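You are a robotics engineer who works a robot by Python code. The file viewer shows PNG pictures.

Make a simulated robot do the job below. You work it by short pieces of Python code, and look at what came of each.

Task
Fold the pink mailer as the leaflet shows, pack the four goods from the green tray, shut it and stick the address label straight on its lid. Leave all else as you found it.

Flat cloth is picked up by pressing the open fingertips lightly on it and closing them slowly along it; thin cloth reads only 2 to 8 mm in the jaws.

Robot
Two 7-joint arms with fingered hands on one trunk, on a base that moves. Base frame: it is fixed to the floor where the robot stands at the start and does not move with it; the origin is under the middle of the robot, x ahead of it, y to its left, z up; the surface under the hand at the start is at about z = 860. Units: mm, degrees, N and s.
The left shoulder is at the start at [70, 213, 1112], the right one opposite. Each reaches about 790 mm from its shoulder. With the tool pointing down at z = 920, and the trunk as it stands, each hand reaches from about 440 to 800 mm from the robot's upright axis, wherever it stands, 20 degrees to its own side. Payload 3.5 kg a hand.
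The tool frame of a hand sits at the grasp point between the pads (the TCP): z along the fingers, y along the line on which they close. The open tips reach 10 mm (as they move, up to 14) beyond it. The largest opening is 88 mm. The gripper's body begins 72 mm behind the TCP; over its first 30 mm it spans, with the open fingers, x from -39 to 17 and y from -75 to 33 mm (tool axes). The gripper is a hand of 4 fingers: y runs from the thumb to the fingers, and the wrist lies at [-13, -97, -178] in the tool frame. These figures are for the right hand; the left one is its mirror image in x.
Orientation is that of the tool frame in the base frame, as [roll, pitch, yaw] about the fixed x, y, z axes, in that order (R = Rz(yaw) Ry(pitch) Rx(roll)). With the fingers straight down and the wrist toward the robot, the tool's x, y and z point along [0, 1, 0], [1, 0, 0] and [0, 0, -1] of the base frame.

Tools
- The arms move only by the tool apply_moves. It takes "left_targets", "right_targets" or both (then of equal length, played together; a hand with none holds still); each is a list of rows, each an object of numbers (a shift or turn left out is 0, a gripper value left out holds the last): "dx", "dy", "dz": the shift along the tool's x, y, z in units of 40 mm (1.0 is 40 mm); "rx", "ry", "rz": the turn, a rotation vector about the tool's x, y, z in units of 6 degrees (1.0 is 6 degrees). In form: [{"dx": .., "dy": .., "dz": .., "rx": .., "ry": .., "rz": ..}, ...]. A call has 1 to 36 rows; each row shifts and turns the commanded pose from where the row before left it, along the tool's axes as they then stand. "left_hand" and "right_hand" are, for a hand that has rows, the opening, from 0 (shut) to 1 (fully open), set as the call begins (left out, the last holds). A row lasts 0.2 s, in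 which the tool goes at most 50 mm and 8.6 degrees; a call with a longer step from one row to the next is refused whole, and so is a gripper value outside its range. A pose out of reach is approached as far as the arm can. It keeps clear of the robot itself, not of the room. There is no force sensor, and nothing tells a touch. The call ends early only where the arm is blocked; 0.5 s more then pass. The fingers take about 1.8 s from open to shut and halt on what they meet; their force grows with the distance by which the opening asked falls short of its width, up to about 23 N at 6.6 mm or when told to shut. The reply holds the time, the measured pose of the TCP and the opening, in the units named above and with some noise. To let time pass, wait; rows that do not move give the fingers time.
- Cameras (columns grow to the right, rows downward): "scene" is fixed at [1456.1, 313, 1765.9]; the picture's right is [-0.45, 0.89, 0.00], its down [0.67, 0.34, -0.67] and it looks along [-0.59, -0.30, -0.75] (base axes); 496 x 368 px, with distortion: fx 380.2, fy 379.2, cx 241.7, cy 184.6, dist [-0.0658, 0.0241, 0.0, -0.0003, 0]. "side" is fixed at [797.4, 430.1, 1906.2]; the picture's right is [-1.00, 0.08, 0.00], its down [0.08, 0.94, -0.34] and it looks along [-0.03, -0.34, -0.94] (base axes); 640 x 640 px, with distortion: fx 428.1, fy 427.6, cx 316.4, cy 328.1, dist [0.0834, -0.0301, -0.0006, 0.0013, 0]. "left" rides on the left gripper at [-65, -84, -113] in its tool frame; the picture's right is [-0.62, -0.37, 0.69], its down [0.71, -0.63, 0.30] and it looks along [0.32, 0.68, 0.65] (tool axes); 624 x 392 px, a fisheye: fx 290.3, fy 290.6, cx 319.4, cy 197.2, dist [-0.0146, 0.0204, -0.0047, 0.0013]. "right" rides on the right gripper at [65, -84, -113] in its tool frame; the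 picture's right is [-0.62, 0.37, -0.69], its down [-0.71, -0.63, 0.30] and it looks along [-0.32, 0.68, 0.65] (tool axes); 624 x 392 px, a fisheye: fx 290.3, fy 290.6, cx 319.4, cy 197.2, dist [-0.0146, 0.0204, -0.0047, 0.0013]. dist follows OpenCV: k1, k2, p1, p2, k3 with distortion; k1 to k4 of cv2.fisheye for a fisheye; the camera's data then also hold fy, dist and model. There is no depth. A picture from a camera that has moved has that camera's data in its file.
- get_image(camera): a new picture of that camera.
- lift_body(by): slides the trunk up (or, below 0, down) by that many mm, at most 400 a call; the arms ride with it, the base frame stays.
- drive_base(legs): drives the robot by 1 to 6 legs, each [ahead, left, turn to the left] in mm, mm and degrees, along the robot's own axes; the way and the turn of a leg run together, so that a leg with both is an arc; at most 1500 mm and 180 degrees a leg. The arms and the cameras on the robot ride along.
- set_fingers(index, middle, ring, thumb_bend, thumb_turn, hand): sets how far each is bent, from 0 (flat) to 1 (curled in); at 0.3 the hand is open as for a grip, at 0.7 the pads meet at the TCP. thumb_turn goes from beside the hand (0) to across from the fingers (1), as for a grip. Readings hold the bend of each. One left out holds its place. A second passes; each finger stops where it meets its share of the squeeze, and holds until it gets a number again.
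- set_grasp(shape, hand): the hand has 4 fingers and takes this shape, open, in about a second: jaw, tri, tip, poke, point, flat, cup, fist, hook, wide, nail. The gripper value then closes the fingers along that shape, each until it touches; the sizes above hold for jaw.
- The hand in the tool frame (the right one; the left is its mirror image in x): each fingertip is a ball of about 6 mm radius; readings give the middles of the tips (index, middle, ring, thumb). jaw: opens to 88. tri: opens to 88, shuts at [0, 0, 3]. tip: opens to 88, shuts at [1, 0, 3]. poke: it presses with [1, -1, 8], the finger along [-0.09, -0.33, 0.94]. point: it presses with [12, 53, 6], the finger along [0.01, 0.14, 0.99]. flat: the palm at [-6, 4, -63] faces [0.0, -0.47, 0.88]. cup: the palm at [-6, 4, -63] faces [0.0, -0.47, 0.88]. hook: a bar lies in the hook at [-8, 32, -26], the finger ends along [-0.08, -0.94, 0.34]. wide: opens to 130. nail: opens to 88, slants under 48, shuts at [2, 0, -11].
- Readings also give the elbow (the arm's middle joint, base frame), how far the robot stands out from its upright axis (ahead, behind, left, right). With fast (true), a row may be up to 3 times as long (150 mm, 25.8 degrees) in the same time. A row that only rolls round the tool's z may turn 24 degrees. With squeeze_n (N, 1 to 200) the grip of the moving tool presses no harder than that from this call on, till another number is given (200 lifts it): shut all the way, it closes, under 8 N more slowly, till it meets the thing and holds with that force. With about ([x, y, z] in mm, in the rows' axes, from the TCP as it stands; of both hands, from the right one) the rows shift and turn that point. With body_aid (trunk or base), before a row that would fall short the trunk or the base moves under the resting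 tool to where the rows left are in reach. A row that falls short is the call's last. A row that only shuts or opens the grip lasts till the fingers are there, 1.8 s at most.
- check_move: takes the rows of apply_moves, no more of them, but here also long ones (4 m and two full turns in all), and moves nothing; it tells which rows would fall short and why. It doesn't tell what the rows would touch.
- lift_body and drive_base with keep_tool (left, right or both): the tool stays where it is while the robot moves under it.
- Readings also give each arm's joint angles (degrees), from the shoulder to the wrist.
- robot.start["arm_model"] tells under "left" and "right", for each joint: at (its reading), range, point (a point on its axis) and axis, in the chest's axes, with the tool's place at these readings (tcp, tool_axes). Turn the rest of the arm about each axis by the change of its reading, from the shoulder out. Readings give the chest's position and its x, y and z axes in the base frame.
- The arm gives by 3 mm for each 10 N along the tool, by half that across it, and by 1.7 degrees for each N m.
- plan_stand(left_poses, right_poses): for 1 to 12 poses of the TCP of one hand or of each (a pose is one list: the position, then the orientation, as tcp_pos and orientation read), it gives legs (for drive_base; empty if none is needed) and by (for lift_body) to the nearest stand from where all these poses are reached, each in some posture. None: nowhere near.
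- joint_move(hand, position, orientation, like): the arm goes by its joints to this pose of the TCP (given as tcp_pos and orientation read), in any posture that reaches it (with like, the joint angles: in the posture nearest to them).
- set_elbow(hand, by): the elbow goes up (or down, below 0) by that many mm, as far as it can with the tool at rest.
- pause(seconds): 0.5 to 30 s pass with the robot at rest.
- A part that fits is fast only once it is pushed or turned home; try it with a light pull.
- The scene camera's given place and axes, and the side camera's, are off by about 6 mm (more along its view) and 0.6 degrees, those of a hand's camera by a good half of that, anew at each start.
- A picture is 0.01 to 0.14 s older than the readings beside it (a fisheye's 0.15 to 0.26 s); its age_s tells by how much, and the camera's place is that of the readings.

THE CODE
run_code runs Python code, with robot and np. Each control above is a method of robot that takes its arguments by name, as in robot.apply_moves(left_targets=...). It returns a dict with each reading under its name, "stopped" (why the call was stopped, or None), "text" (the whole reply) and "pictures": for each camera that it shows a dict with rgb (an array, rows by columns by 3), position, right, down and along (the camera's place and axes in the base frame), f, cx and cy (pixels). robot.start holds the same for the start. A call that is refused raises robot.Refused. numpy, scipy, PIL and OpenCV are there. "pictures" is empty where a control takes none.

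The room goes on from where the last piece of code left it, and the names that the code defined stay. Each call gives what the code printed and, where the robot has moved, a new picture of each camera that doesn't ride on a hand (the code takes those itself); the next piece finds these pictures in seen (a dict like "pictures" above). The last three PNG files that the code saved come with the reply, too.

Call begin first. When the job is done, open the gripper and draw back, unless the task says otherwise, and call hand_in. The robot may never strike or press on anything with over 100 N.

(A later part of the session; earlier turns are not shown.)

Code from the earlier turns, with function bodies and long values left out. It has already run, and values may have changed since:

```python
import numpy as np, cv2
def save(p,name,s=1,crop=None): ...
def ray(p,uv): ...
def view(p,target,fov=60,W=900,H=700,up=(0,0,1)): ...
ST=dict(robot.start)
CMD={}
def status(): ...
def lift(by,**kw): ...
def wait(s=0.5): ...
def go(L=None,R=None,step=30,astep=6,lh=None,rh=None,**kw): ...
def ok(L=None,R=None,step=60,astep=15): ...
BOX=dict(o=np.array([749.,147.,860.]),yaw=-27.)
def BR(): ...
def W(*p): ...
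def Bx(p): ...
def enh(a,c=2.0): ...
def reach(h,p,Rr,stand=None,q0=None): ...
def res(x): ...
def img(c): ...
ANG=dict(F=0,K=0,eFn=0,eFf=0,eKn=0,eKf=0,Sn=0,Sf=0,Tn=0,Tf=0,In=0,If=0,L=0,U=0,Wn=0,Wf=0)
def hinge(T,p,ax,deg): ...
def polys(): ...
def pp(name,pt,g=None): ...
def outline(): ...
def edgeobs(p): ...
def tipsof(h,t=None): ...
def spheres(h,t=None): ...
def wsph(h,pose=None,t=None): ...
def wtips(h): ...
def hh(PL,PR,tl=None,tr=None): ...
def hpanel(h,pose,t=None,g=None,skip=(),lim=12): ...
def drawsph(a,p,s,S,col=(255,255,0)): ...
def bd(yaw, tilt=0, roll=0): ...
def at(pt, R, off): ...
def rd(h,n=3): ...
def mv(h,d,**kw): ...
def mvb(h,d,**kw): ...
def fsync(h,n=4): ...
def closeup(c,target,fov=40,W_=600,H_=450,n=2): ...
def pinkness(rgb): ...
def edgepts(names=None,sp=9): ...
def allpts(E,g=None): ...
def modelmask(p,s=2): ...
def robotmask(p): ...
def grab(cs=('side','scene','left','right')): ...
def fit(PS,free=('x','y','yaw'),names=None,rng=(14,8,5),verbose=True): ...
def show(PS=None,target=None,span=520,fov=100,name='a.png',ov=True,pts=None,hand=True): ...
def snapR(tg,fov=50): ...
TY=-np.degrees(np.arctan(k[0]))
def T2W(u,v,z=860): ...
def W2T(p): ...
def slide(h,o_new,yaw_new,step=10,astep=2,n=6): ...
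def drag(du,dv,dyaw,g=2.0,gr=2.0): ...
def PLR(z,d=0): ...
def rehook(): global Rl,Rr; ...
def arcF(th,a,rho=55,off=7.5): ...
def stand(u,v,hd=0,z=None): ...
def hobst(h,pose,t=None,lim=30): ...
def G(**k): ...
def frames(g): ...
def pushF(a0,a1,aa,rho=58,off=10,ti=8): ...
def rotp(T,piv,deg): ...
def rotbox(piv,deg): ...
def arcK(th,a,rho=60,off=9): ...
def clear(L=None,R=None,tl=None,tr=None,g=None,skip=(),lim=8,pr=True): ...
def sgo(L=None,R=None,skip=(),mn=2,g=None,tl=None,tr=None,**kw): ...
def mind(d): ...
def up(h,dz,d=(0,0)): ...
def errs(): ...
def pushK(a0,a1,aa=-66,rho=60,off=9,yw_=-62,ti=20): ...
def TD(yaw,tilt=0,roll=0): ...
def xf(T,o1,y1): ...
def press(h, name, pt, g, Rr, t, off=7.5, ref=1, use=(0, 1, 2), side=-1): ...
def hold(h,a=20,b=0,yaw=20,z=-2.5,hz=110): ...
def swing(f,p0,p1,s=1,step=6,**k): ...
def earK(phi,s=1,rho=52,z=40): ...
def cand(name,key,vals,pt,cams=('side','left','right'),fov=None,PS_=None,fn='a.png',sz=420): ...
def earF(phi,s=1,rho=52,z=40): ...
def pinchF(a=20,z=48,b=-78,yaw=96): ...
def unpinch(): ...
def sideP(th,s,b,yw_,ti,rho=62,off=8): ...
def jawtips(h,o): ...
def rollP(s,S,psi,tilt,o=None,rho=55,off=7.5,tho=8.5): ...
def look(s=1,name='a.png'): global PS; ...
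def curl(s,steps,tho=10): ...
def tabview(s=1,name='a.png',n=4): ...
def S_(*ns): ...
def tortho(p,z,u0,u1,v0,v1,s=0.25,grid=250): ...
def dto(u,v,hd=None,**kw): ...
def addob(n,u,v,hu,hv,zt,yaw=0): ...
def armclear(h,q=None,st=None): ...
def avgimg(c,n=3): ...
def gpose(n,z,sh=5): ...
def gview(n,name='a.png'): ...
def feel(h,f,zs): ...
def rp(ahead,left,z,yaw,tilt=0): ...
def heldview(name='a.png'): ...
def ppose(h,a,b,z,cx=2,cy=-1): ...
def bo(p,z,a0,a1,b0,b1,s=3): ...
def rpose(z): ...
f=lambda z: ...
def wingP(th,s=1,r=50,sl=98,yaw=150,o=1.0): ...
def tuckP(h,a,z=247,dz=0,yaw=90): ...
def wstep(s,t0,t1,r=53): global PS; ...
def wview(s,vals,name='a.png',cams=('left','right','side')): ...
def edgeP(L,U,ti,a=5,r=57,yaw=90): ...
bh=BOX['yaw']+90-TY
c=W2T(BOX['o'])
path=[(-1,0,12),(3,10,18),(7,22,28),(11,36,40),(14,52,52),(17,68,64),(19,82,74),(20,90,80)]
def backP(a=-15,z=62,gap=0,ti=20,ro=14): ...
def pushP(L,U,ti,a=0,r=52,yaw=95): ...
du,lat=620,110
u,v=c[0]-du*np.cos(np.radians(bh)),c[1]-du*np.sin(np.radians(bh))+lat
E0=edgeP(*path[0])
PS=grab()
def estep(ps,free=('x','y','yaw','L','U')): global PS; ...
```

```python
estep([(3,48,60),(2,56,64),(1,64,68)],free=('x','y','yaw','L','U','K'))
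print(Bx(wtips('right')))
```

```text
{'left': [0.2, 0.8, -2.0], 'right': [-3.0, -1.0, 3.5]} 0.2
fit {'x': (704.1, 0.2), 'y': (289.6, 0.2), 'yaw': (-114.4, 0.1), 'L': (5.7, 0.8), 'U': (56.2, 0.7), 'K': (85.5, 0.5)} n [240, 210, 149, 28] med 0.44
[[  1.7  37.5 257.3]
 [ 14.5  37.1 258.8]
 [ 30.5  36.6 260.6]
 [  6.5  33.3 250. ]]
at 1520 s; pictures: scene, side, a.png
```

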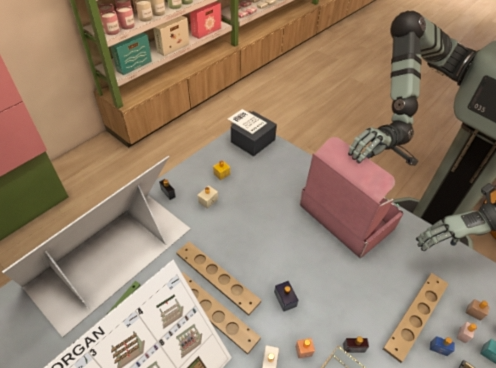

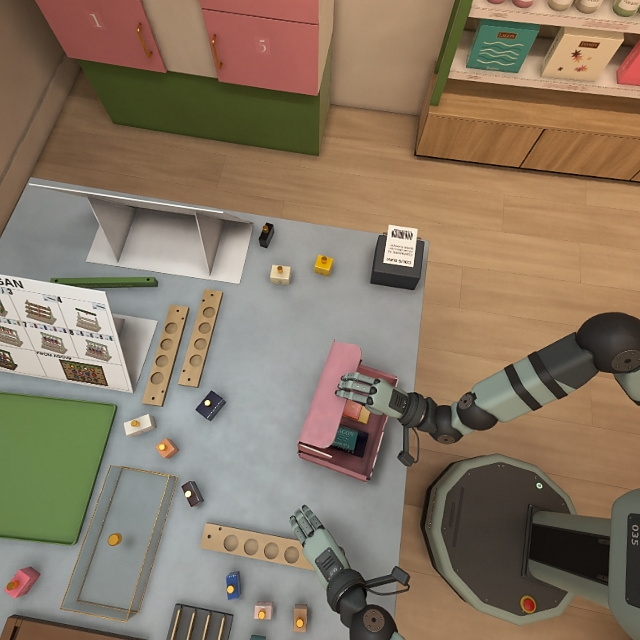

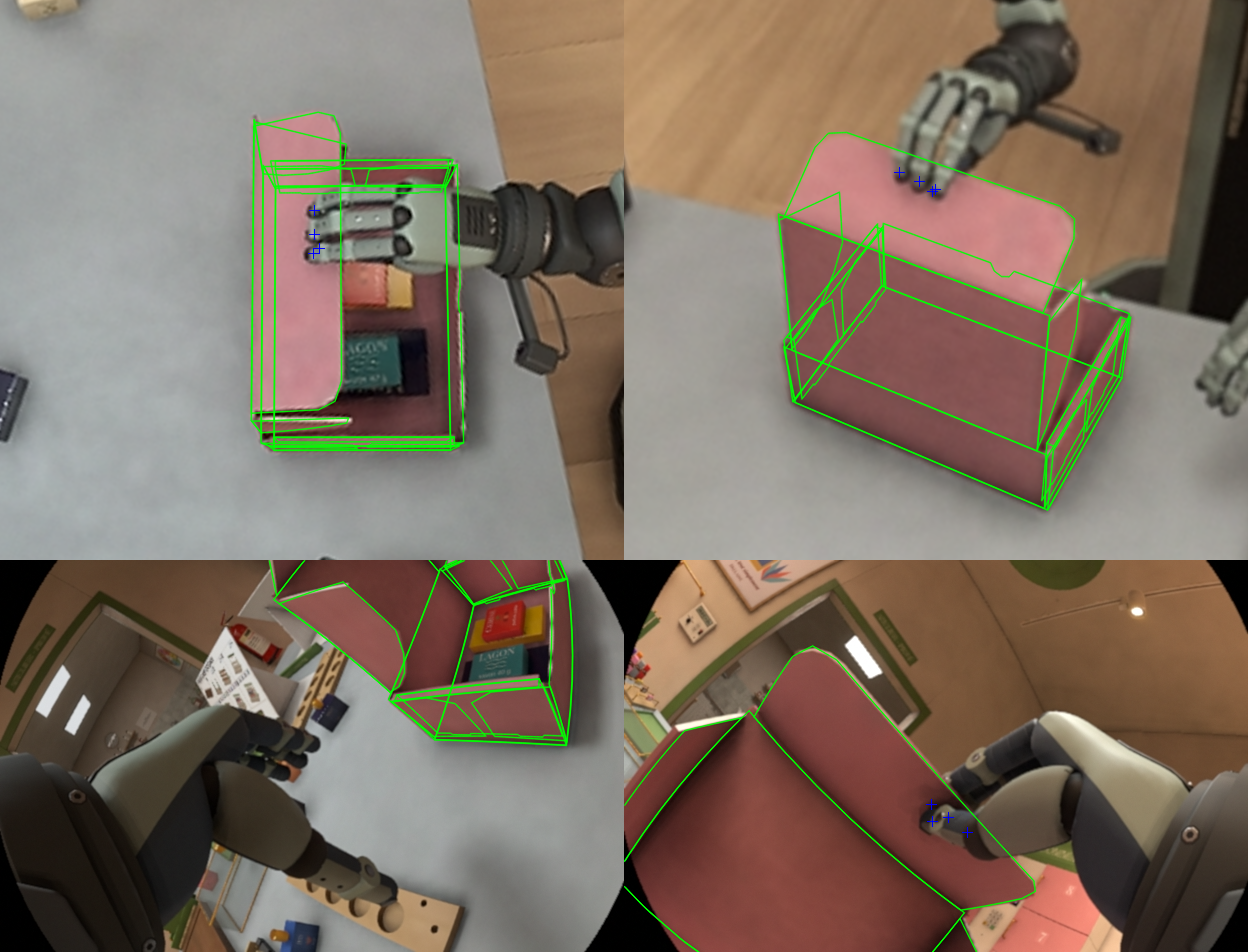

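```python
assert ok(R=[edgeP(*p) for p in [(1,76,74),(2,86,79),(3,96,84)]])
estep([(1,76,74),(2,86,79),(3,96,84)],free=('x','y','yaw','L','U','K'))
go(R=[edgeP(*p) for p in [(2,86,79),(2,76,72),(2,66,64),(2,58,56)]],step=6,astep=3); wait(); print(errs())
go(R=(None,None),rh=0.45); wait(1)
p_,R_=CMD['right']; go(R=(p_-45*R_[:,2],R_),step=10); wait(1)
ANG.update(L=2,U=52); PS=grab(); fit(PS,free=('x','y','yaw','L','U','K'),rng=(14,9,6,4)); show(PS,W(0,40,170),400,'b.png')
```

```text
{'left': [0.3, 1.0, -3.1], 'right': [-2.0, -0.1, 2.9]} 0.2
fit {'x': (703.6, 0.2), 'y': (290.5, 0.2), 'yaw': (-114.3, 0.1), 'L': (4.6, 0.9), 'U': (95.1, 0.6), 'K': (85.9, 0.6)} n [242, 205, 140, 22] med 0.49
{'left': [1.7, 1.7, -2.3], 'right': [0.0, -1.1, 0.1]}
fit {'x': (705.4, 0.2), 'y': (291.4, 0.2), 'yaw': (-114.5, 0.1), 'L': (2.2, 0.8), 'U': (60.3, 0.5), 'K': (86.5, 0.5)} n [228, 218, 143, 36] med 0.41
at 1532 s; pictures: scene, side, a.png
```

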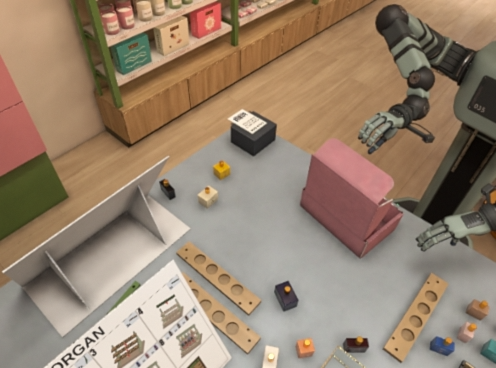

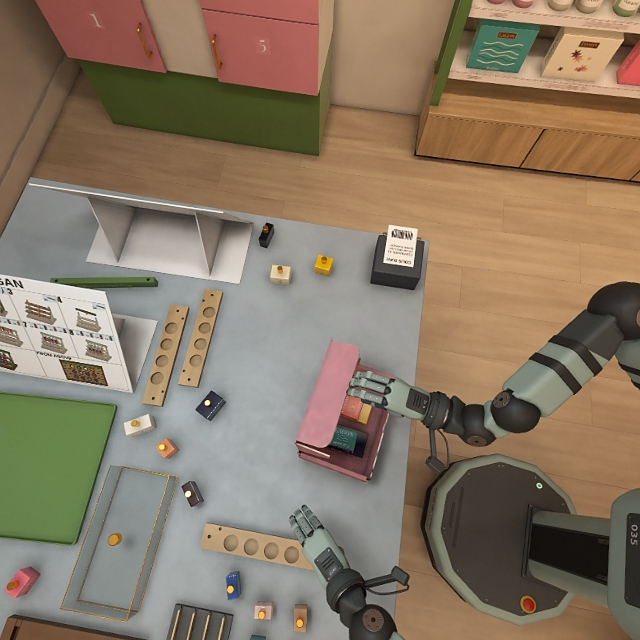

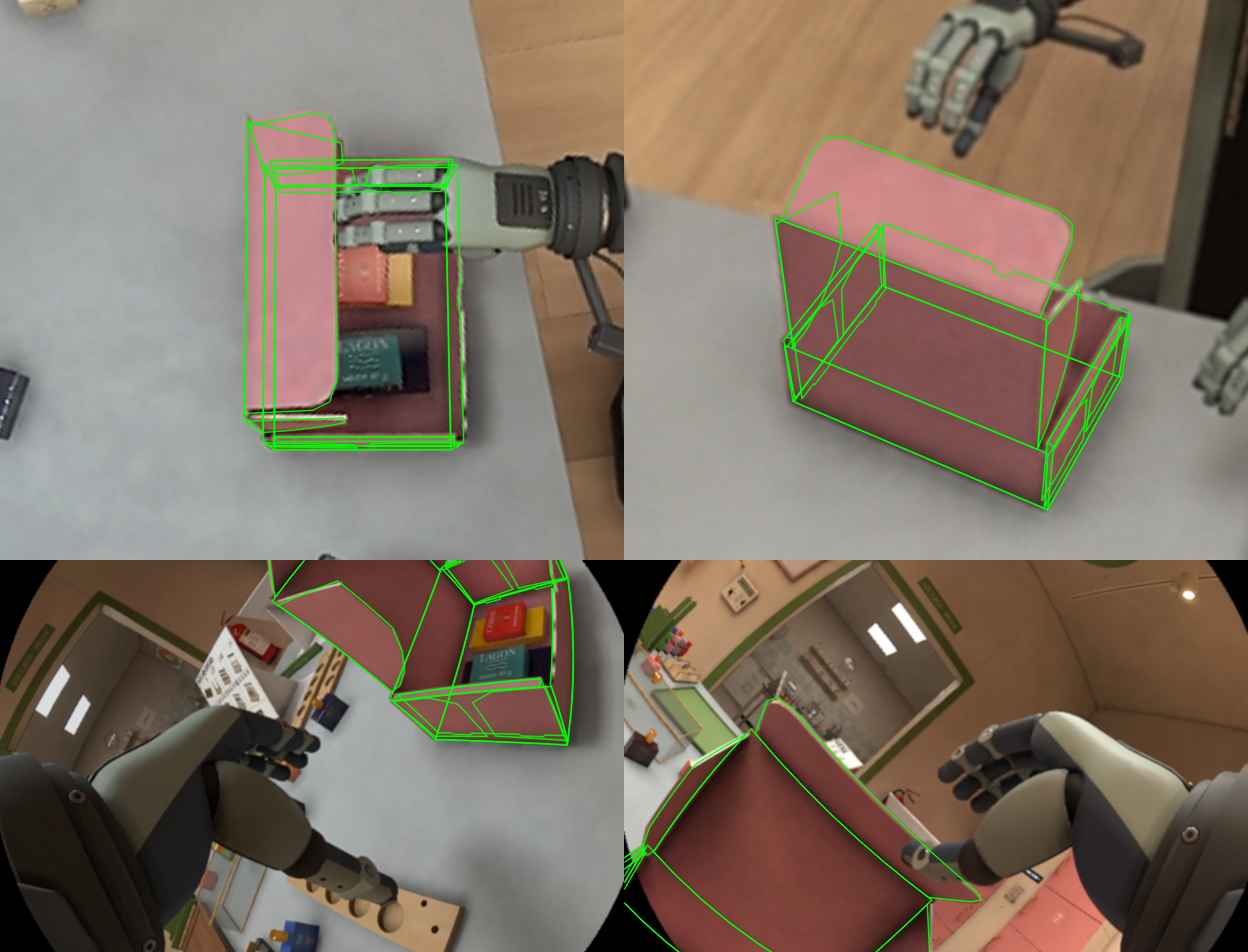

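```python
ANG.update(K=86.5,L=2.2,U=60)
def backP(a=-25,z=58,gap=0,ti=38,ro=8,yaw=-2,o=0.0):
    R_=bd(yaw,ti,ro); t=jawtips('left',o); P=W(a,76+z*np.tan(np.radians(90-ANG['K']))+7.5+gap,z); p=P-R_@t[0]
    return (p,R_)
def pushP(L,U,ti,a=-5,r=50,yaw=92):
    return press('right','U',(a,299.5+r),G(L=L,U=U),bd(yaw,ti),jawtips('right',0),off=7.5,use=(0,1,2,3),ref=0)
path2=[(2,58,-5),(15,66,5),(30,74,18),(45,84,32),(58,96,44),(66,101,50),(73,98,52)]
print(Bx(backP()[0]),hpanel('left',backP(),jawtips('left',0),lim=15),hobst('left',backP(),jawtips('left',0)))
for p in path2: print(p,Bx(pushP(*p)[0]).round(),hpanel('right',pushP(*p),jawtips('right',0),G(L=p[0],U=p[1]),lim=15),hpanel('left',backP(),jawtips('left',0),G(L=p[0],U=p[1]),lim=15),round(hh(backP(),pushP(*p),jawtips('left',0),jawtips('right',0))),Bx(pp and W(pp('U',(0,372.5),G(L=p[0],U=p[1])))).round())
bh=BOX['yaw']+90-TY; c=W2T(BOX['o']); res=[]
for du in (500,550,600):
  for ang in (-15,-30,-45):
    for dh in (-10,0,10):
      for cz in (1130,):
        a=np.radians(bh+ang); u,v=c[0]-du*np.cos(a),c[1]-du*np.sin(a); st=stand(u,v,bh+ang+dh,cz); q=ST['right_joint angles']; o2=[]
        for p in path2[::2]:
            m,q=reach('right',*pushP(*p),st,q); o2.append(round(m))
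        ml=round(reach('left',*backP(),st,ST['left_joint angles'])[0]); res.append((min(o2+[ml]),du,ang,dh,cz,o2,ml,round(u),round(v)))
for r in sorted(res,reverse=True)[:8]: print(r)
```

```text
[-30.9  92.6  55.5] {'K': (-0.1, 6), 'L': (-0.4, 5), 'Wn': (6.3, 27)} {}
(2, 58, -5) [  0.  46. 266.] {'U': (1.5, 35)} {'K': (-0.1, 6), 'L': (-0.5, 4), 'Wn': (6.2, 27)} 134 [  0.  25. 265.]
(15, 66, 5) [  0.   0. 245.] {'U': (1.5, 35)} {'K': (-0.1, 6), 'L': (-0.1, 6), 'Wn': (10.9, 27)} 139 [ -0. -18. 238.]
(30, 74, 18) [  0. -40. 210.] {'U': (1.5, 35)} {'K': (-0.1, 6), 'L': (-0.1, 6), 'Wn': (12.8, 28)} 145 [  0. -55. 197.]
(45, 84, 32) [  0. -67. 165.] {'U': (1.5, 17)} {'K': (-0.1, 6), 'L': (-0.1, 6), 'Wn': (13.3, 28)} 150 [  0. -74. 146.]
(58, 96, 44) [  0. -76. 122.] {'U': (1.5, 17)} {'K': (-0.1, 6), 'L': (-0.1, 6), 'Wn': (13.7, 28)} 149 [ -0. -73. 101.]
(66, 101, 50) [  0. -76.  98.] {'F': (11.2, 35), 'U': (1.5, 17)} {'K': (-0.1, 6), 'L': (-0.1, 6), 'Wn': (14.0, 28)} 148 [  0. -69.  77.]
(73, 98, 52) [  0. -80.  80.] {'F': (1.2, 35), 'U': (1.5, 17)} {'K': (-0.1, 6), 'L': (-0.1, 6), 'Wn': (14.1, 28)} 151 [  0. -71.  59.]
(20, 600, -45, 10, 1130, [30, 36, 20, 26], 45, 259, 953)
(17, 550, -45, 0, 1130, [22, 33, 17, 22], 51, 288, 912)
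(15, 500, -45, -10, 1130, [16, 30, 15, 20], 30, 317, 871)
(11, 600, -45, 0, 1130, [11, 41, 29, 33], 62, 259, 953)
(10, 550, -45, 10, 1130, [34, 23, 10, 15], 54, 288, 912)
(9, 600, -30, 0, 1130, [9, 39, 20, 25], 46, 144, 846)
(9, 550, -30, 0, 1130, [22, 28, 9, 14], 60, 183, 814)
(8, 550, -15, 0, 1130, [12, 16, 8, 13], 37, 106, 692)
at 1532 s; pictures: none, as the robot has not moved
```

```python
BP=lambda gap=0,**k: backP(a=-22,z=48,gap=gap,ti=36,ro=15,yaw=-2,**k)
print(hpanel('left',BP(),jawtips('left',0),lim=15),hobst('left',BP(),jawtips('left',0)))
res=[]
for du in (560,590):
  for ang in (-28,-36):
    for dh in (0,6):
      for cz in (1100,1160):
        a=np.radians(bh+ang); u,v=c[0]-du*np.cos(a),c[1]-du*np.sin(a); st=stand(u,v,bh+ang+dh,cz); q=ST['right_joint angles']; o2=[]
        for p in path2[::2]:
            m,q=reach('right',*pushP(*p),st,q); o2.append(round(m))
        ml,ql=reach('left',*BP(),st,ST['left_joint angles']); res.append((min(o2+[round(ml)]),du,ang,dh,cz,o2,round(ml),round(u),round(v),armclear('left',ql,st),armclear('right',q,st)))
for r in sorted(res,key=lambda r:-r[0])[:6]: print(r)
```

```text
{'K': (1.2, 8), 'L': (2.3, 5)} {}
(18, 590, -36, 6, 1160, [27, 31, 18, 25], 33, 194, 885, {'board3': 72, 'table': 58, 'bots': 63}, {'table': 82})
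(16, 560, -36, 0, 1160, [23, 30, 16, 23], 57, 215, 864, {'board3': 75, 'brown': 89, 'table': 58, 'bots': 68}, {'table': 82})
(16, 590, -36, 0, 1160, [16, 38, 22, 29], 47, 194, 885, {'board3': 72, 'table': 58, 'bots': 66}, {'table': 82})
(15, 590, -28, 0, 1160, [15, 23, 19, 26], 17, 139, 824, {'board3': 78, 'table': 58, 'bots': 75}, {'table': 82})
(13, 560, -28, 0, 1160, [22, 28, 13, 20], 45, 163, 805, {'board3': 73, 'table': 58, 'bots': 70}, {'table': 82})
(13, 590, -36, 6, 1100, [20, 29, 13, 17], 43, 194, 885, {'board3': 70, 'table': 58, 'bots': 54}, {'table': 82})
at 1532 s; pictures: none, as the robot has not moved
```

```python
sgo(L=[rp(480,260,1150,-35)],R=[rp(500,-260,1200,25,20)],step=25,lh=0,rh=0,squeeze_n=200)
lift(1165-ST['chest position'][2])
dto(200,872,bh-34); status()
PS=grab(); fit(PS,free=('x','y','yaw','L','U'),rng=(8,5,4))
B=BP(14)
sgo(L=[(B[0]+BR()@np.array([-130,20,170.]),bd(10,20,5)),(B[0]+BR()@np.array([-40,20,50.]),B[1]),B],step=22); wait(); print(errs(),armclear('left'),Bx(wtips('left')))
P0=pushP(ANG['L'],ANG['U']-12,-5)
sgo(R=[(P0[0]+BR()@np.array([20,-30,50.]),P0[1]),P0],step=20); wait(); print(errs(),armclear('right'))
print(ok(R=[pushP(*p) for p in path2]))
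PS=grab(); show(PS,W(0,40,150),400,'a.png',pts=np.vstack([wtips('left'),wtips('right')]))
```

```text
base [417.1, 788.3, -58.5]
  table uv [199.6 869.2] -43.6 None
left [ 889.4  512.9 1182. ] [179.9   0.2  -3.3] gap 0.1 err [0. 0. 0.] j [153  54  57  98  65 -31 -72] elb [ 876  870 1326]
right [ 456.   225.2 1233.3] [159.7   0.1  56.3] gap 0.0 err [0. 0. 0.] j [156  64  63 108  57 -14 -60] elb [  92  421 1297]
base [417.1, 788.3, -58.5] chest [415.9, 786.3, 1162.2] t 1540.2
fit {'x': (706.3, 0.2), 'y': (290.4, 0.2), 'yaw': (-114.7, 0.1), 'L': (2.4, 0.1), 'U': (60.8, 0.4)} n [262, 217, 229, 263] med 0.44
{'left': [0.5, -0.4, -0.6], 'right': [-0.6, -0.3, -0.7]} {'board3': 77, 'brown': 88, 'table': 59, 'bots': 70} [[-27.7 101.   43.3]
 [-24.7 116.5  40.4]
 [-21.7 129.2  42.2]
 [-23.  109.5  49.1]]
{'left': [2.3, 0.2, -1.1], 'right': [2.7, 0.3, -0.3]} {}
True
at 1550 s; pictures: scene, side, a.png
```

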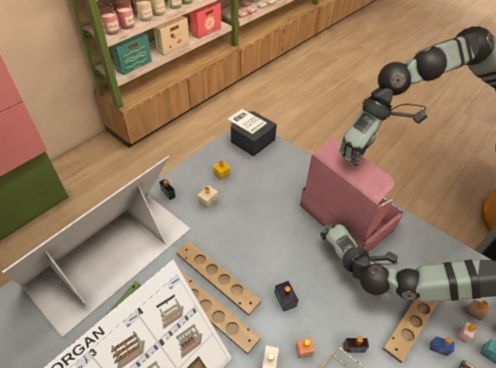

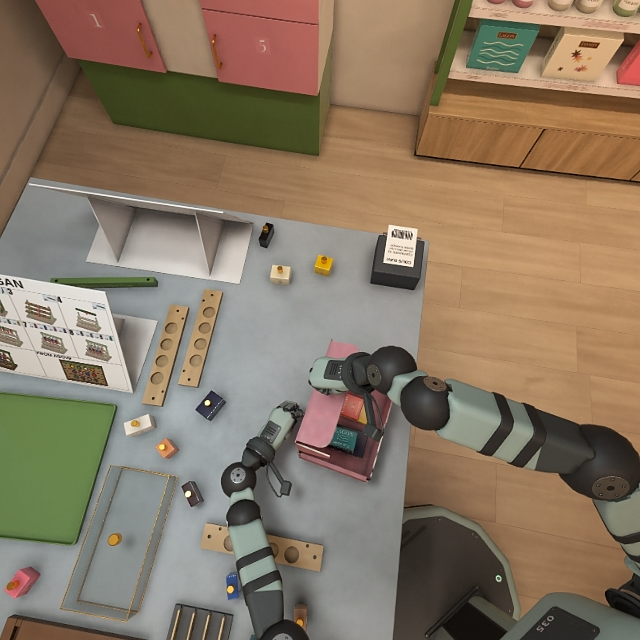

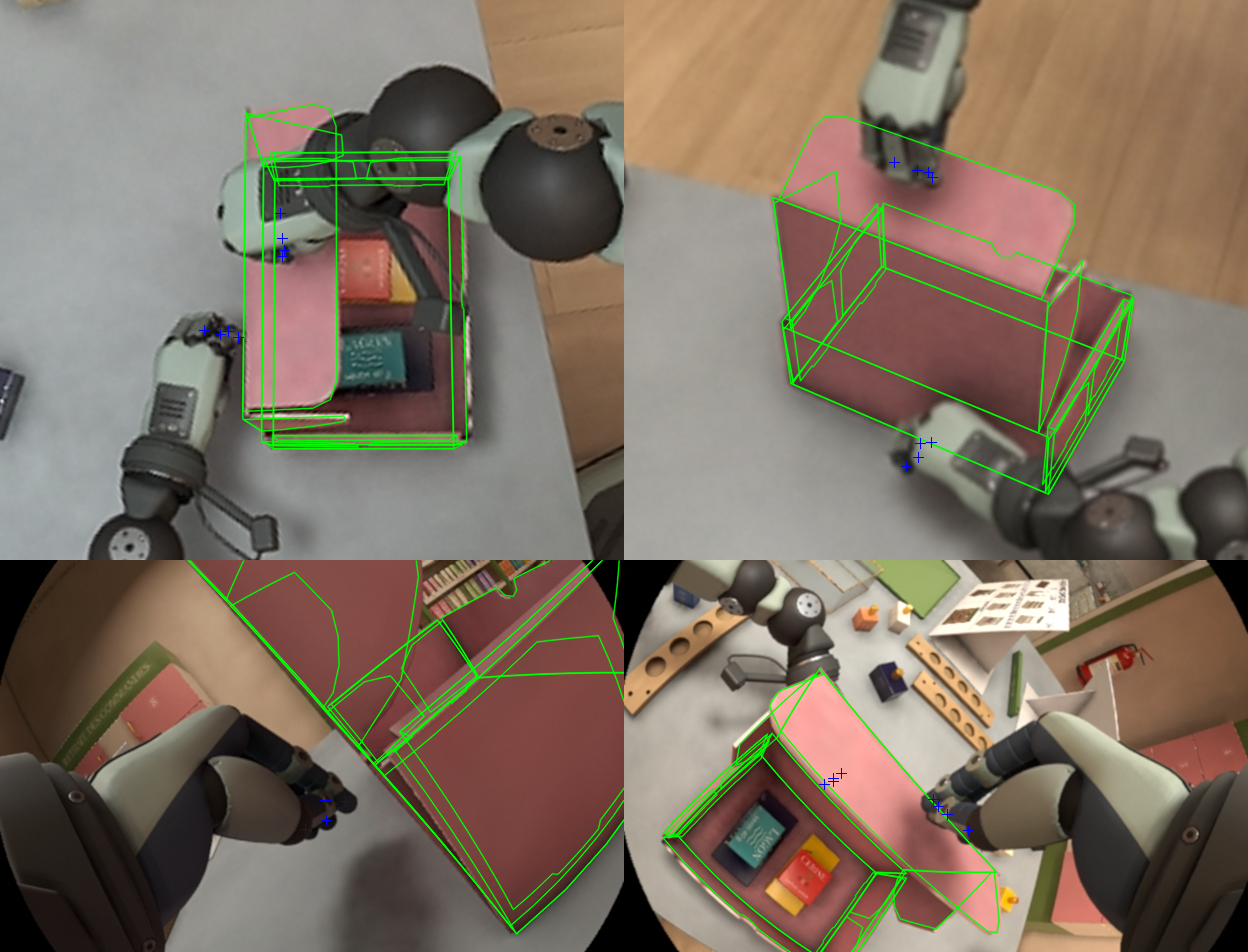

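```python
tR=np.array(ST['right_fingertips']); print(tR)
def pushP(L,U,ti,a=-20,r=50,yaw=91):
    return press('right','U',(a,299.5+r),G(L=L,U=U),bd(yaw,ti),tR,off=7.0,use=(0,1,2,3),ref=0)
B=BP(1.0); B=(B[0]+BR()@np.array([8,0,0.]),B[1]); go(L=B,R=pushP(ANG['L'],ANG['U']-10,-5),step=5); wait(); print(Bx(wtips('left'))[0])
def pstep(ps,free=('x','y','yaw','L','U','K'),step=5):
    global PS
    go(R=[pushP(*p) for p in ps],step=step,astep=3); wait(); ANG.update(L=ps[-1][0],U=ps[-1][1]); print(errs())
    PS=grab(); fit(PS,free=free,rng=(14,9,6,4)); show(PS,W(0,0,110),360,'a.png',pts=np.vstack([wtips('left'),wtips('right')]))
    F=frames(ANG)['U']; print('tips on flap',((Bx(wtips('right'))-F[:3,3])@F[:3,:3]-[0,299.5,1]).round(1).tolist(),'flap edge',pp('U',(0,372.5)).round(1))
pstep([(2.4,60,-5),(8,63,-1),(15,66,5),(22,69,11),(30,73,18)])
```

```text
[[  4.9   2.6   3. ]
 [ -6.8   1.7   1.8]
 [-23.1   2.7  -0.1]
 [  0.9   0.8   1.5]]
[-20.3  88.9  43.6]
{'left': [-0.1, 0.6, -1.5], 'right': [-0.7, -0.2, 1.0]}
fit {'x': (705.5, 0.3), 'y': (291.9, 0.2), 'yaw': (-114.4, 0.2), 'L': (25.0, 0.5), 'U': (78.4, 0.9), 'K': (88.8, 0.4)} n [228, 147, 23, 101] med 0.49
tips on flap [[-18.3, 51.9, -7.1], [-6.9, 52.9, -8.9], [9.4, 51.8, -10.9], [-14.6, 53.9, -9.2]] flap edge [  0.  -51.4 197.4]
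at 1558 s; pictures: scene, side, a.png
```

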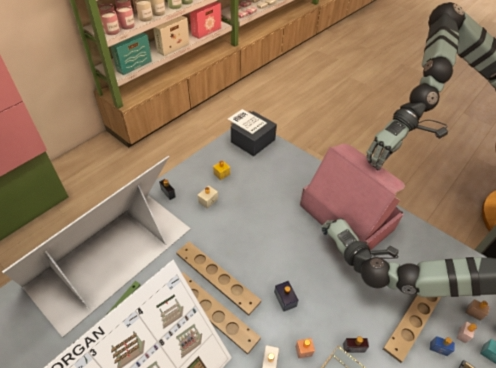

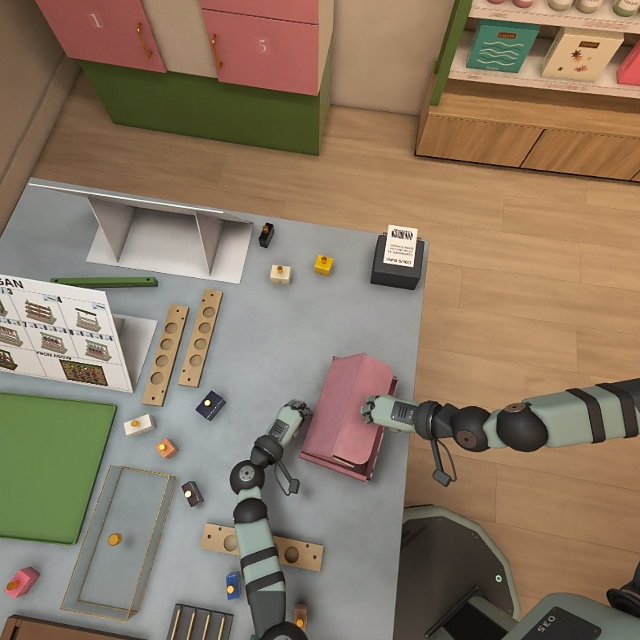

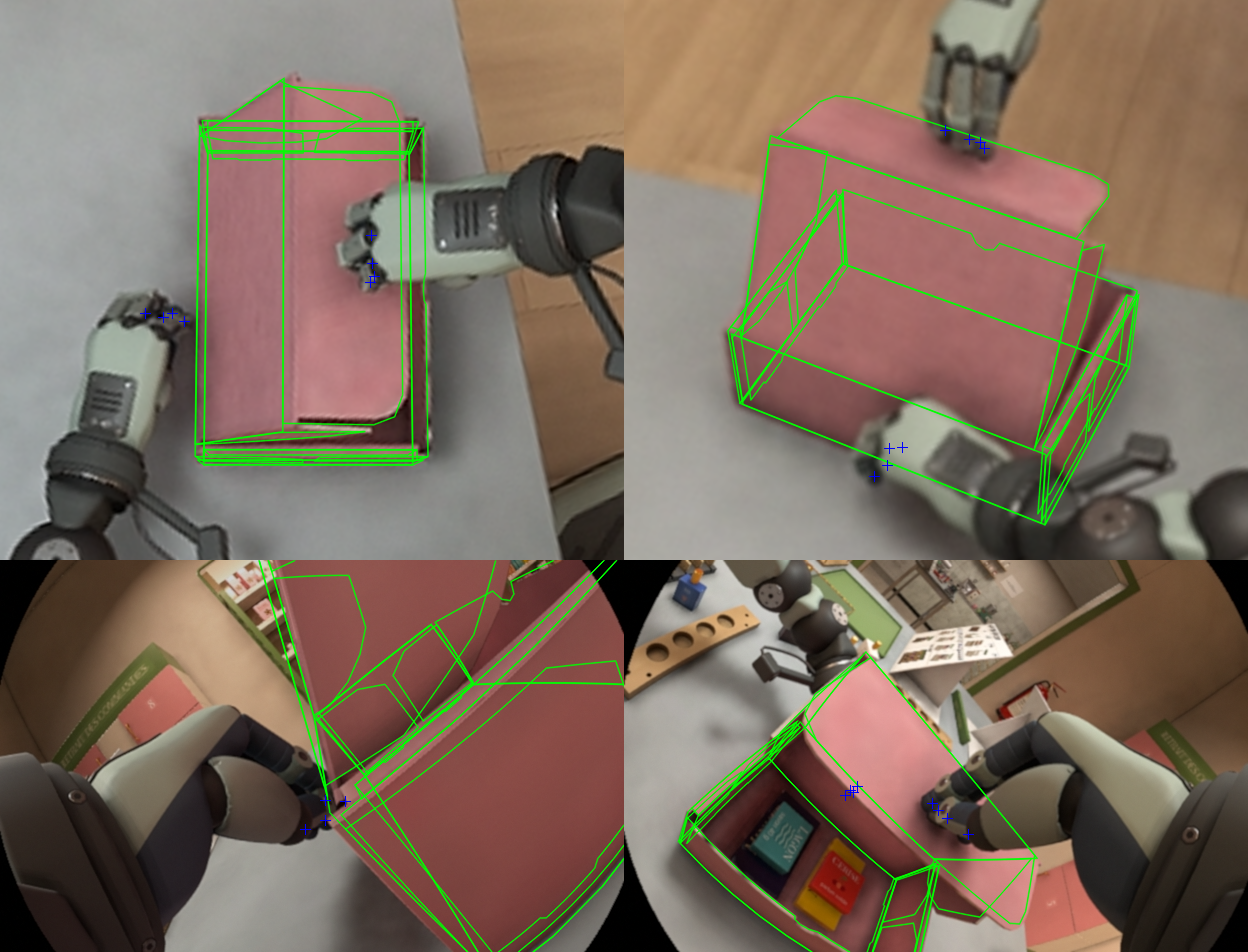

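```python
ANG['K']=88.5
pstep([(34,77,24),(42,83,32),(48,88,38),(53,92,43)],free=('x','y','yaw','L','U'))
def fview(name='b.png'):
    pr=avgimg('right',2); ps=avgimg('side',2); pl=img('left')
    v1=view(pr,W(-70,-65,85),75,700,560); v2=view(ps,W(0,-20,90),17,620,560,up=BR()[:,1])
    save(np.hstack([enh(v1['rgb']),enh(v2['rgb'])]),name); return v1,v2
v1,v2=fview()
```

```text
{'left': [-0.2, 0.3, -0.9], 'right': [-1.1, -0.8, -0.1]}
fit {'x': (707.6, 0.2), 'y': (289.7, 0.2), 'yaw': (-114.9, 0.1), 'L': (50.9, 0.1), 'U': (85.2, 0.7)} n [224, 184, 66, 93] med 0.62
tips on flap [[-19.8, 59.2, -1.5], [-7.6, 59.1, -2.1], [8.7, 57.8, -3.7], [-15.3, 60.2, -2.6]] flap edge [  0.  -84.  123.3]
at 1563 s; pictures: scene, side, a.png, b.png
```

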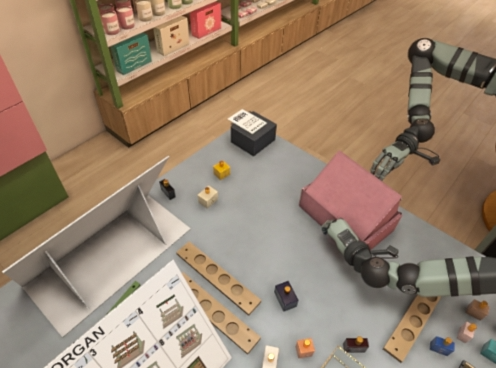

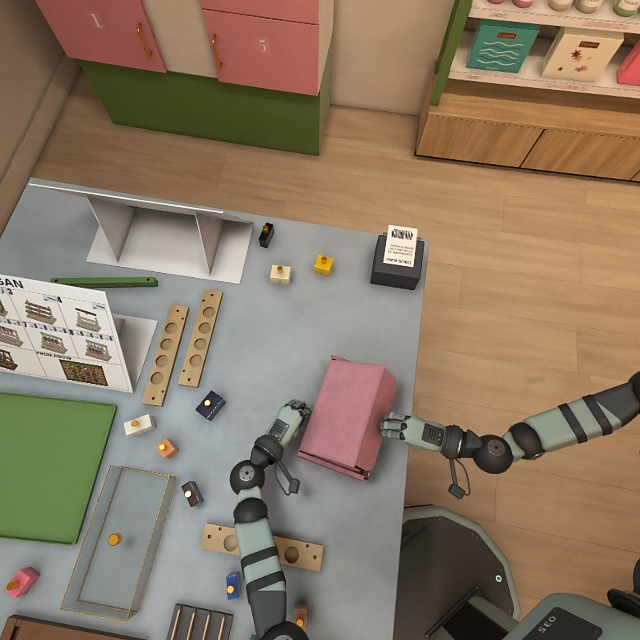

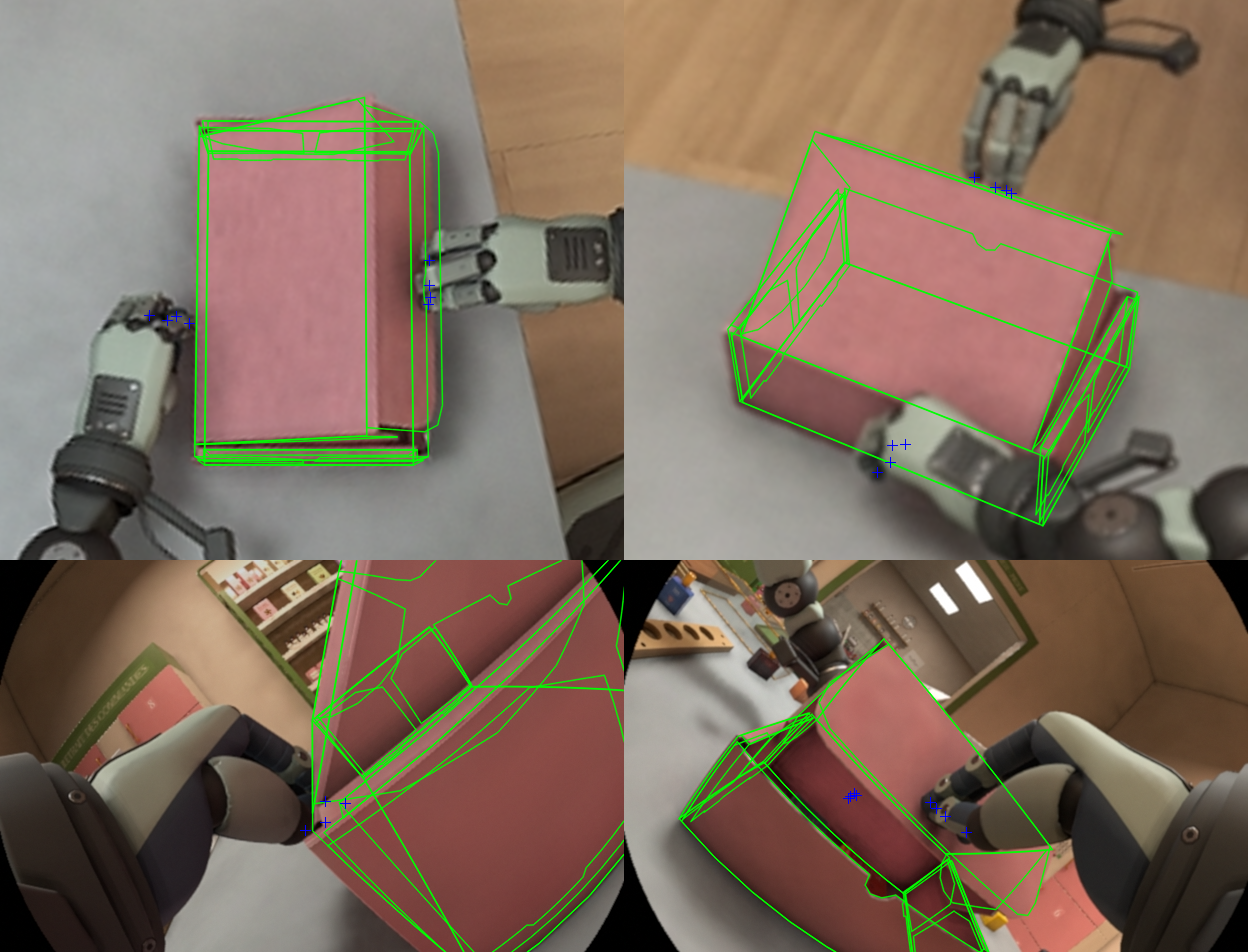

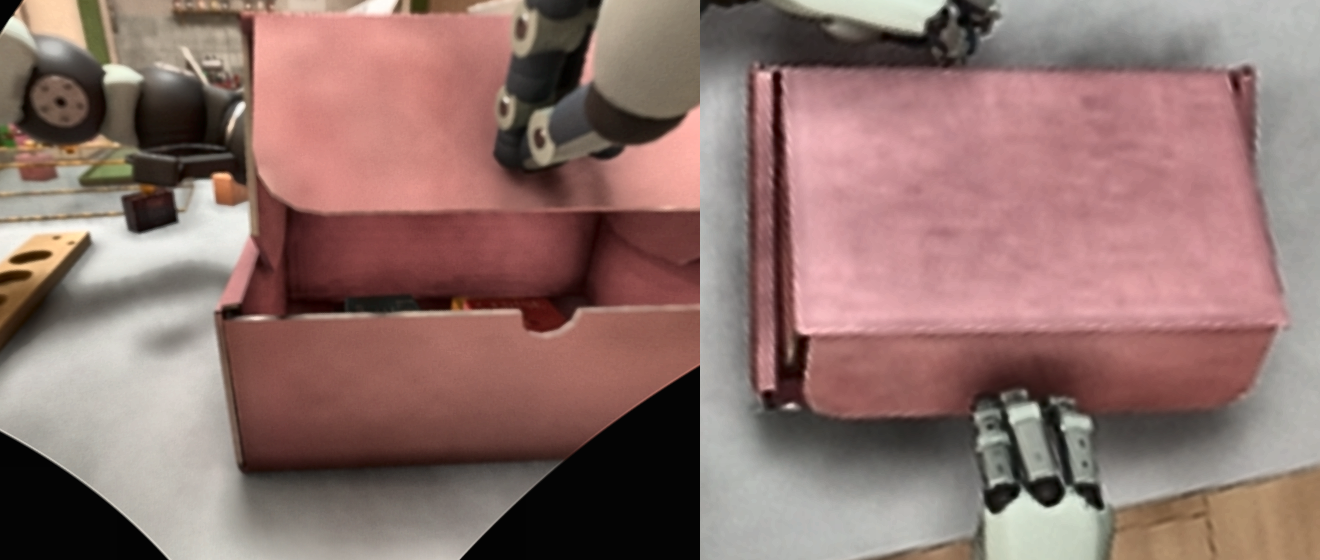

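```python
def bz(obs):
    A=[];r=[]
    for p,uv in obs:
        o=Bx(np.array(p['position'],float))[1:]; d=(BR().T@ray(p,uv))[1:]; n=np.array([-d[1],d[0]])/np.linalg.norm(d); A.append(n); r.append(n@o)
    return np.linalg.lstsq(np.array(A),np.array(r),rcond=None)[0].round(1)
e=bz([(v1,(450,211)),(v2,(230,417))]); cr=bz([(v1,(450,17)),(v2,(230,331))]); fw=bz([(v1,(260,318)),(v2,(88,407))])
print('edge',e,'crease',cr,'front wall top',fw,'tuck length',np.linalg.norm(e-cr),'lid',np.linalg.norm(cr-[78,78.5]))
print(Bx(wtips('right')),Bx(v1['position']),Bx(v2['position']))
print(pp('F',(0,-152.5)))
```

```text
edge [-80.6 115.6] crease [-37.8 172.7] front wall top [-78.9  77.7] tuck length 71.36000280269052 lid 149.2758520324034
[[-19.8 -75.1 133.9]
 [ -7.6 -75.5 134.5]
 [  8.7 -75.6 136.6]
 [-15.3 -76.6 134. ]] [ -78.3 -218.7  156.7] [-160.6   20.8 1042.8]
[  0.  -78.9  78.5]
at 1563 s; pictures: none, as the robot has not moved
```

```python
Hh=np.array([78,78.5]); LD,TK=149.3,71.4
def chain(tip,r=53.4,off=6.5):
    d=np.array(tip,float)-Hh; D_=np.linalg.norm(d); a=np.arctan2(d[1],-d[0])+np.arccos((LD**2+D_**2-TK**2)/(2*LD*D_))
    cr=Hh+LD*np.array([-np.cos(a),np.sin(a)]); t=(np.array(tip)-cr)/TK; n=np.array([t[1],-t[0]])
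    return cr+r*t+off*n,np.degrees(a),np.degrees(np.arccos(t@np.array([-np.cos(a),np.sin(a)])))
print(chain((-80.6,115.6)))
ref0=CMD['right'][0]+CMD['right'][1]@tR[0]; f0=chain((-80.6,115.6))[0]
def tipP(tip,ti):
    f=chain(tip)[0]-f0; R_=bd(91,ti); return (ref0+BR()@np.array([0,f[0],f[1]])-R_@tR[0],R_)
wp=[tipP((-78,104),46),tipP((-75,93),49),tipP((-73,84),51)]
print([chain(t) for t in ((-73,84),(-73,67))]); assert ok(R=wp+[tipP((-73,67),54)])
go(R=wp,step=4,astep=2); wait(); print(errs(),Bx(wtips('right')),Bx(wtips('left'))[0])
v1,v2=fview('a.png')
```

```text
(array([-75. , 133.9]), np.float64(39.14236403621742), np.float64(92.30663945577254))
[(array([-73.9, 103.1]), np.float64(29.577257408007736), np.float64(102.34231691592419)), (array([-75.9,  85.9]), np.float64(23.101201320562787), np.float64(102.0618644570242))]
{'left': [0.6, -0.6, 1.0], 'right': [-2.1, -0.7, 1.0]} [[-19.5 -74.8 104.2]
 [ -7.3 -75.5 104.6]
 [  9.  -76.  106.6]
 [-12.5 -76.9 104.2]] [-21.2  87.1  45.3]
at 1565 s; pictures: scene, side, a.png
```

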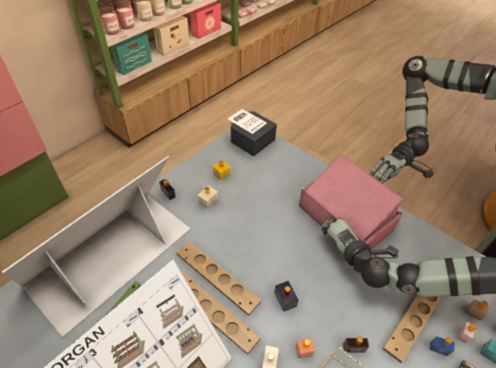

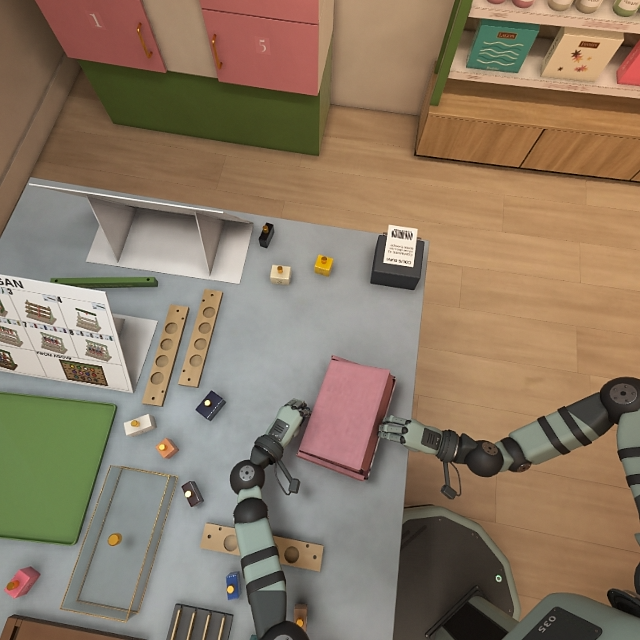

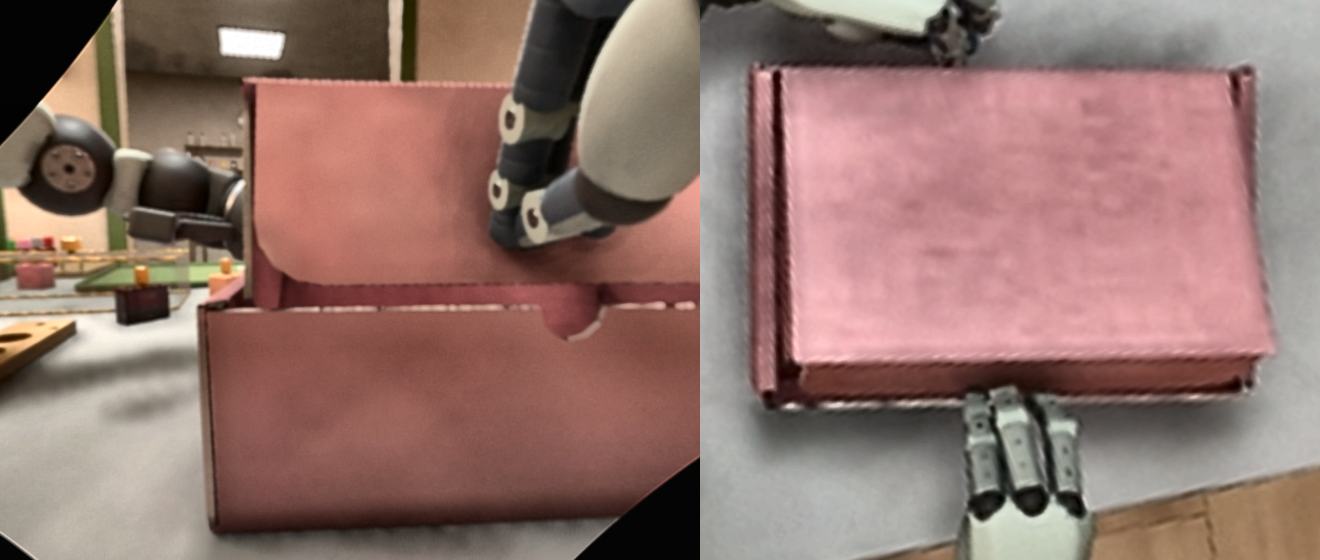

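```python
go(R=[tipP((-73,76),52.5),tipP((-73.5,66),54)],step=4,astep=2); wait(); print(errs(),Bx(wtips('right')),Bx(wtips('left'))[0])
v1,v2=fview('a.png')
ANG.update(L=68,U=102,K=88.5)
tL=np.array(ST['left_fingertips']); print(tL)
def lidP(L,s=75,a=-25,ti=25,off=7,yaw=10):
    return press('left','L',(a,153.5+s),G(L=L),bd(yaw,ti,0),tL,off=off,use=(0,1,2,3),ref=0)
for L in (68,80,90): P=lidP(L); print(L,Bx(P[0]),hpanel('left',P,tL,G(L=L)),hh(P,CMD['right'],tL,tR),reach('left',*P,None,ST['left_joint angles'])[0])
```

```text
{'left': [0.7, -0.5, 1.0], 'right': [-1.6, -1.7, 0.4]} [[-18.8 -76.5  85.4]
 [ -6.6 -77.1  85.7]
 [  9.7 -77.8  87.6]
 [-13.5 -78.7  85.9]] [-21.3  87.1  45.3]
[[-5.2 -1.6  1.3]
 [10.7 -0.6  2.2]
 [23.1  2.5 -1. ]
 [ 2.5  6.2 -1.8]]
68 [-25.   18.1 117.1] {'L': (1.0, 8)} 79.00338249125427 42.20633030668881
80 [-25.   11.9 102.6] {'L': (1.0, 8)} 70.97995554428304 41.67670214861121
90 [-25.    9.1  89.8] {'L': (1.0, 8)} 67.13634641361828 41.86833627279975
at 1567 s; pictures: scene, side, a.png
```

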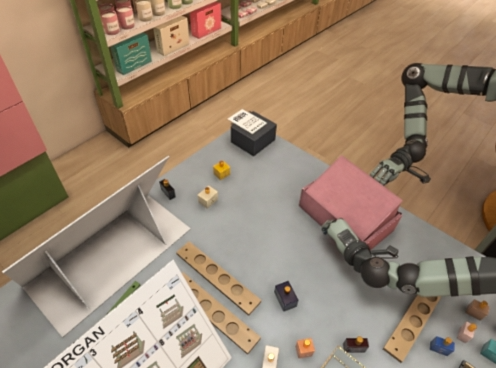

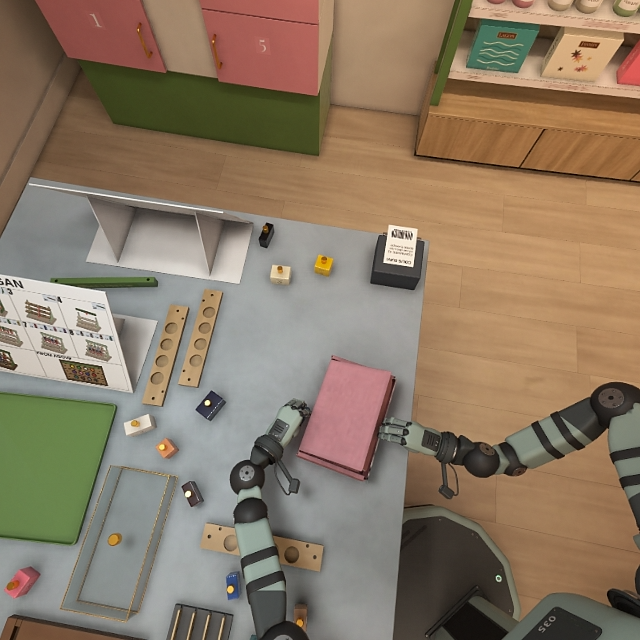

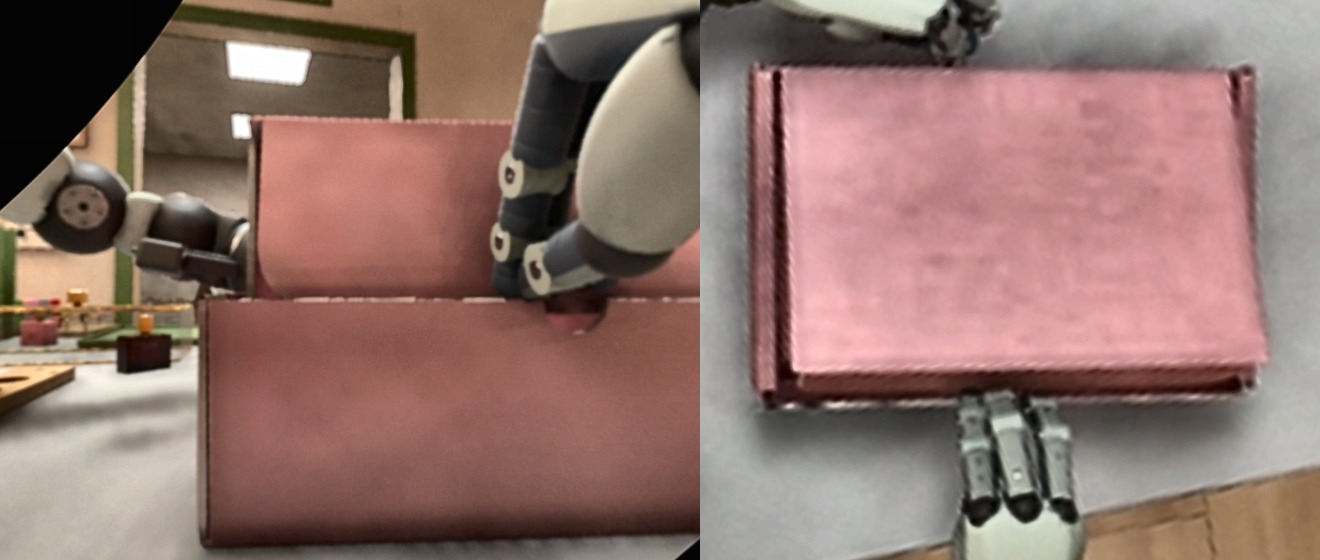

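```python
go(L=up('left',0,(0,14)),step=2.5)
P=lidP(64,s=85,off=10)
sgo(L=[up('left',75,(-10,4)),(P[0]+[0,0,25],P[1]),P],step=15,astep=5,tl=tL,tr=tR); wait(); print(errs())
v1,v2=fview('a.png')
```

```text
{'left': [0.6, 0.9, 1.4], 'right': [-0.9, -1.5, 0.3]}
at 1574 s; pictures: scene, side, a.png
```

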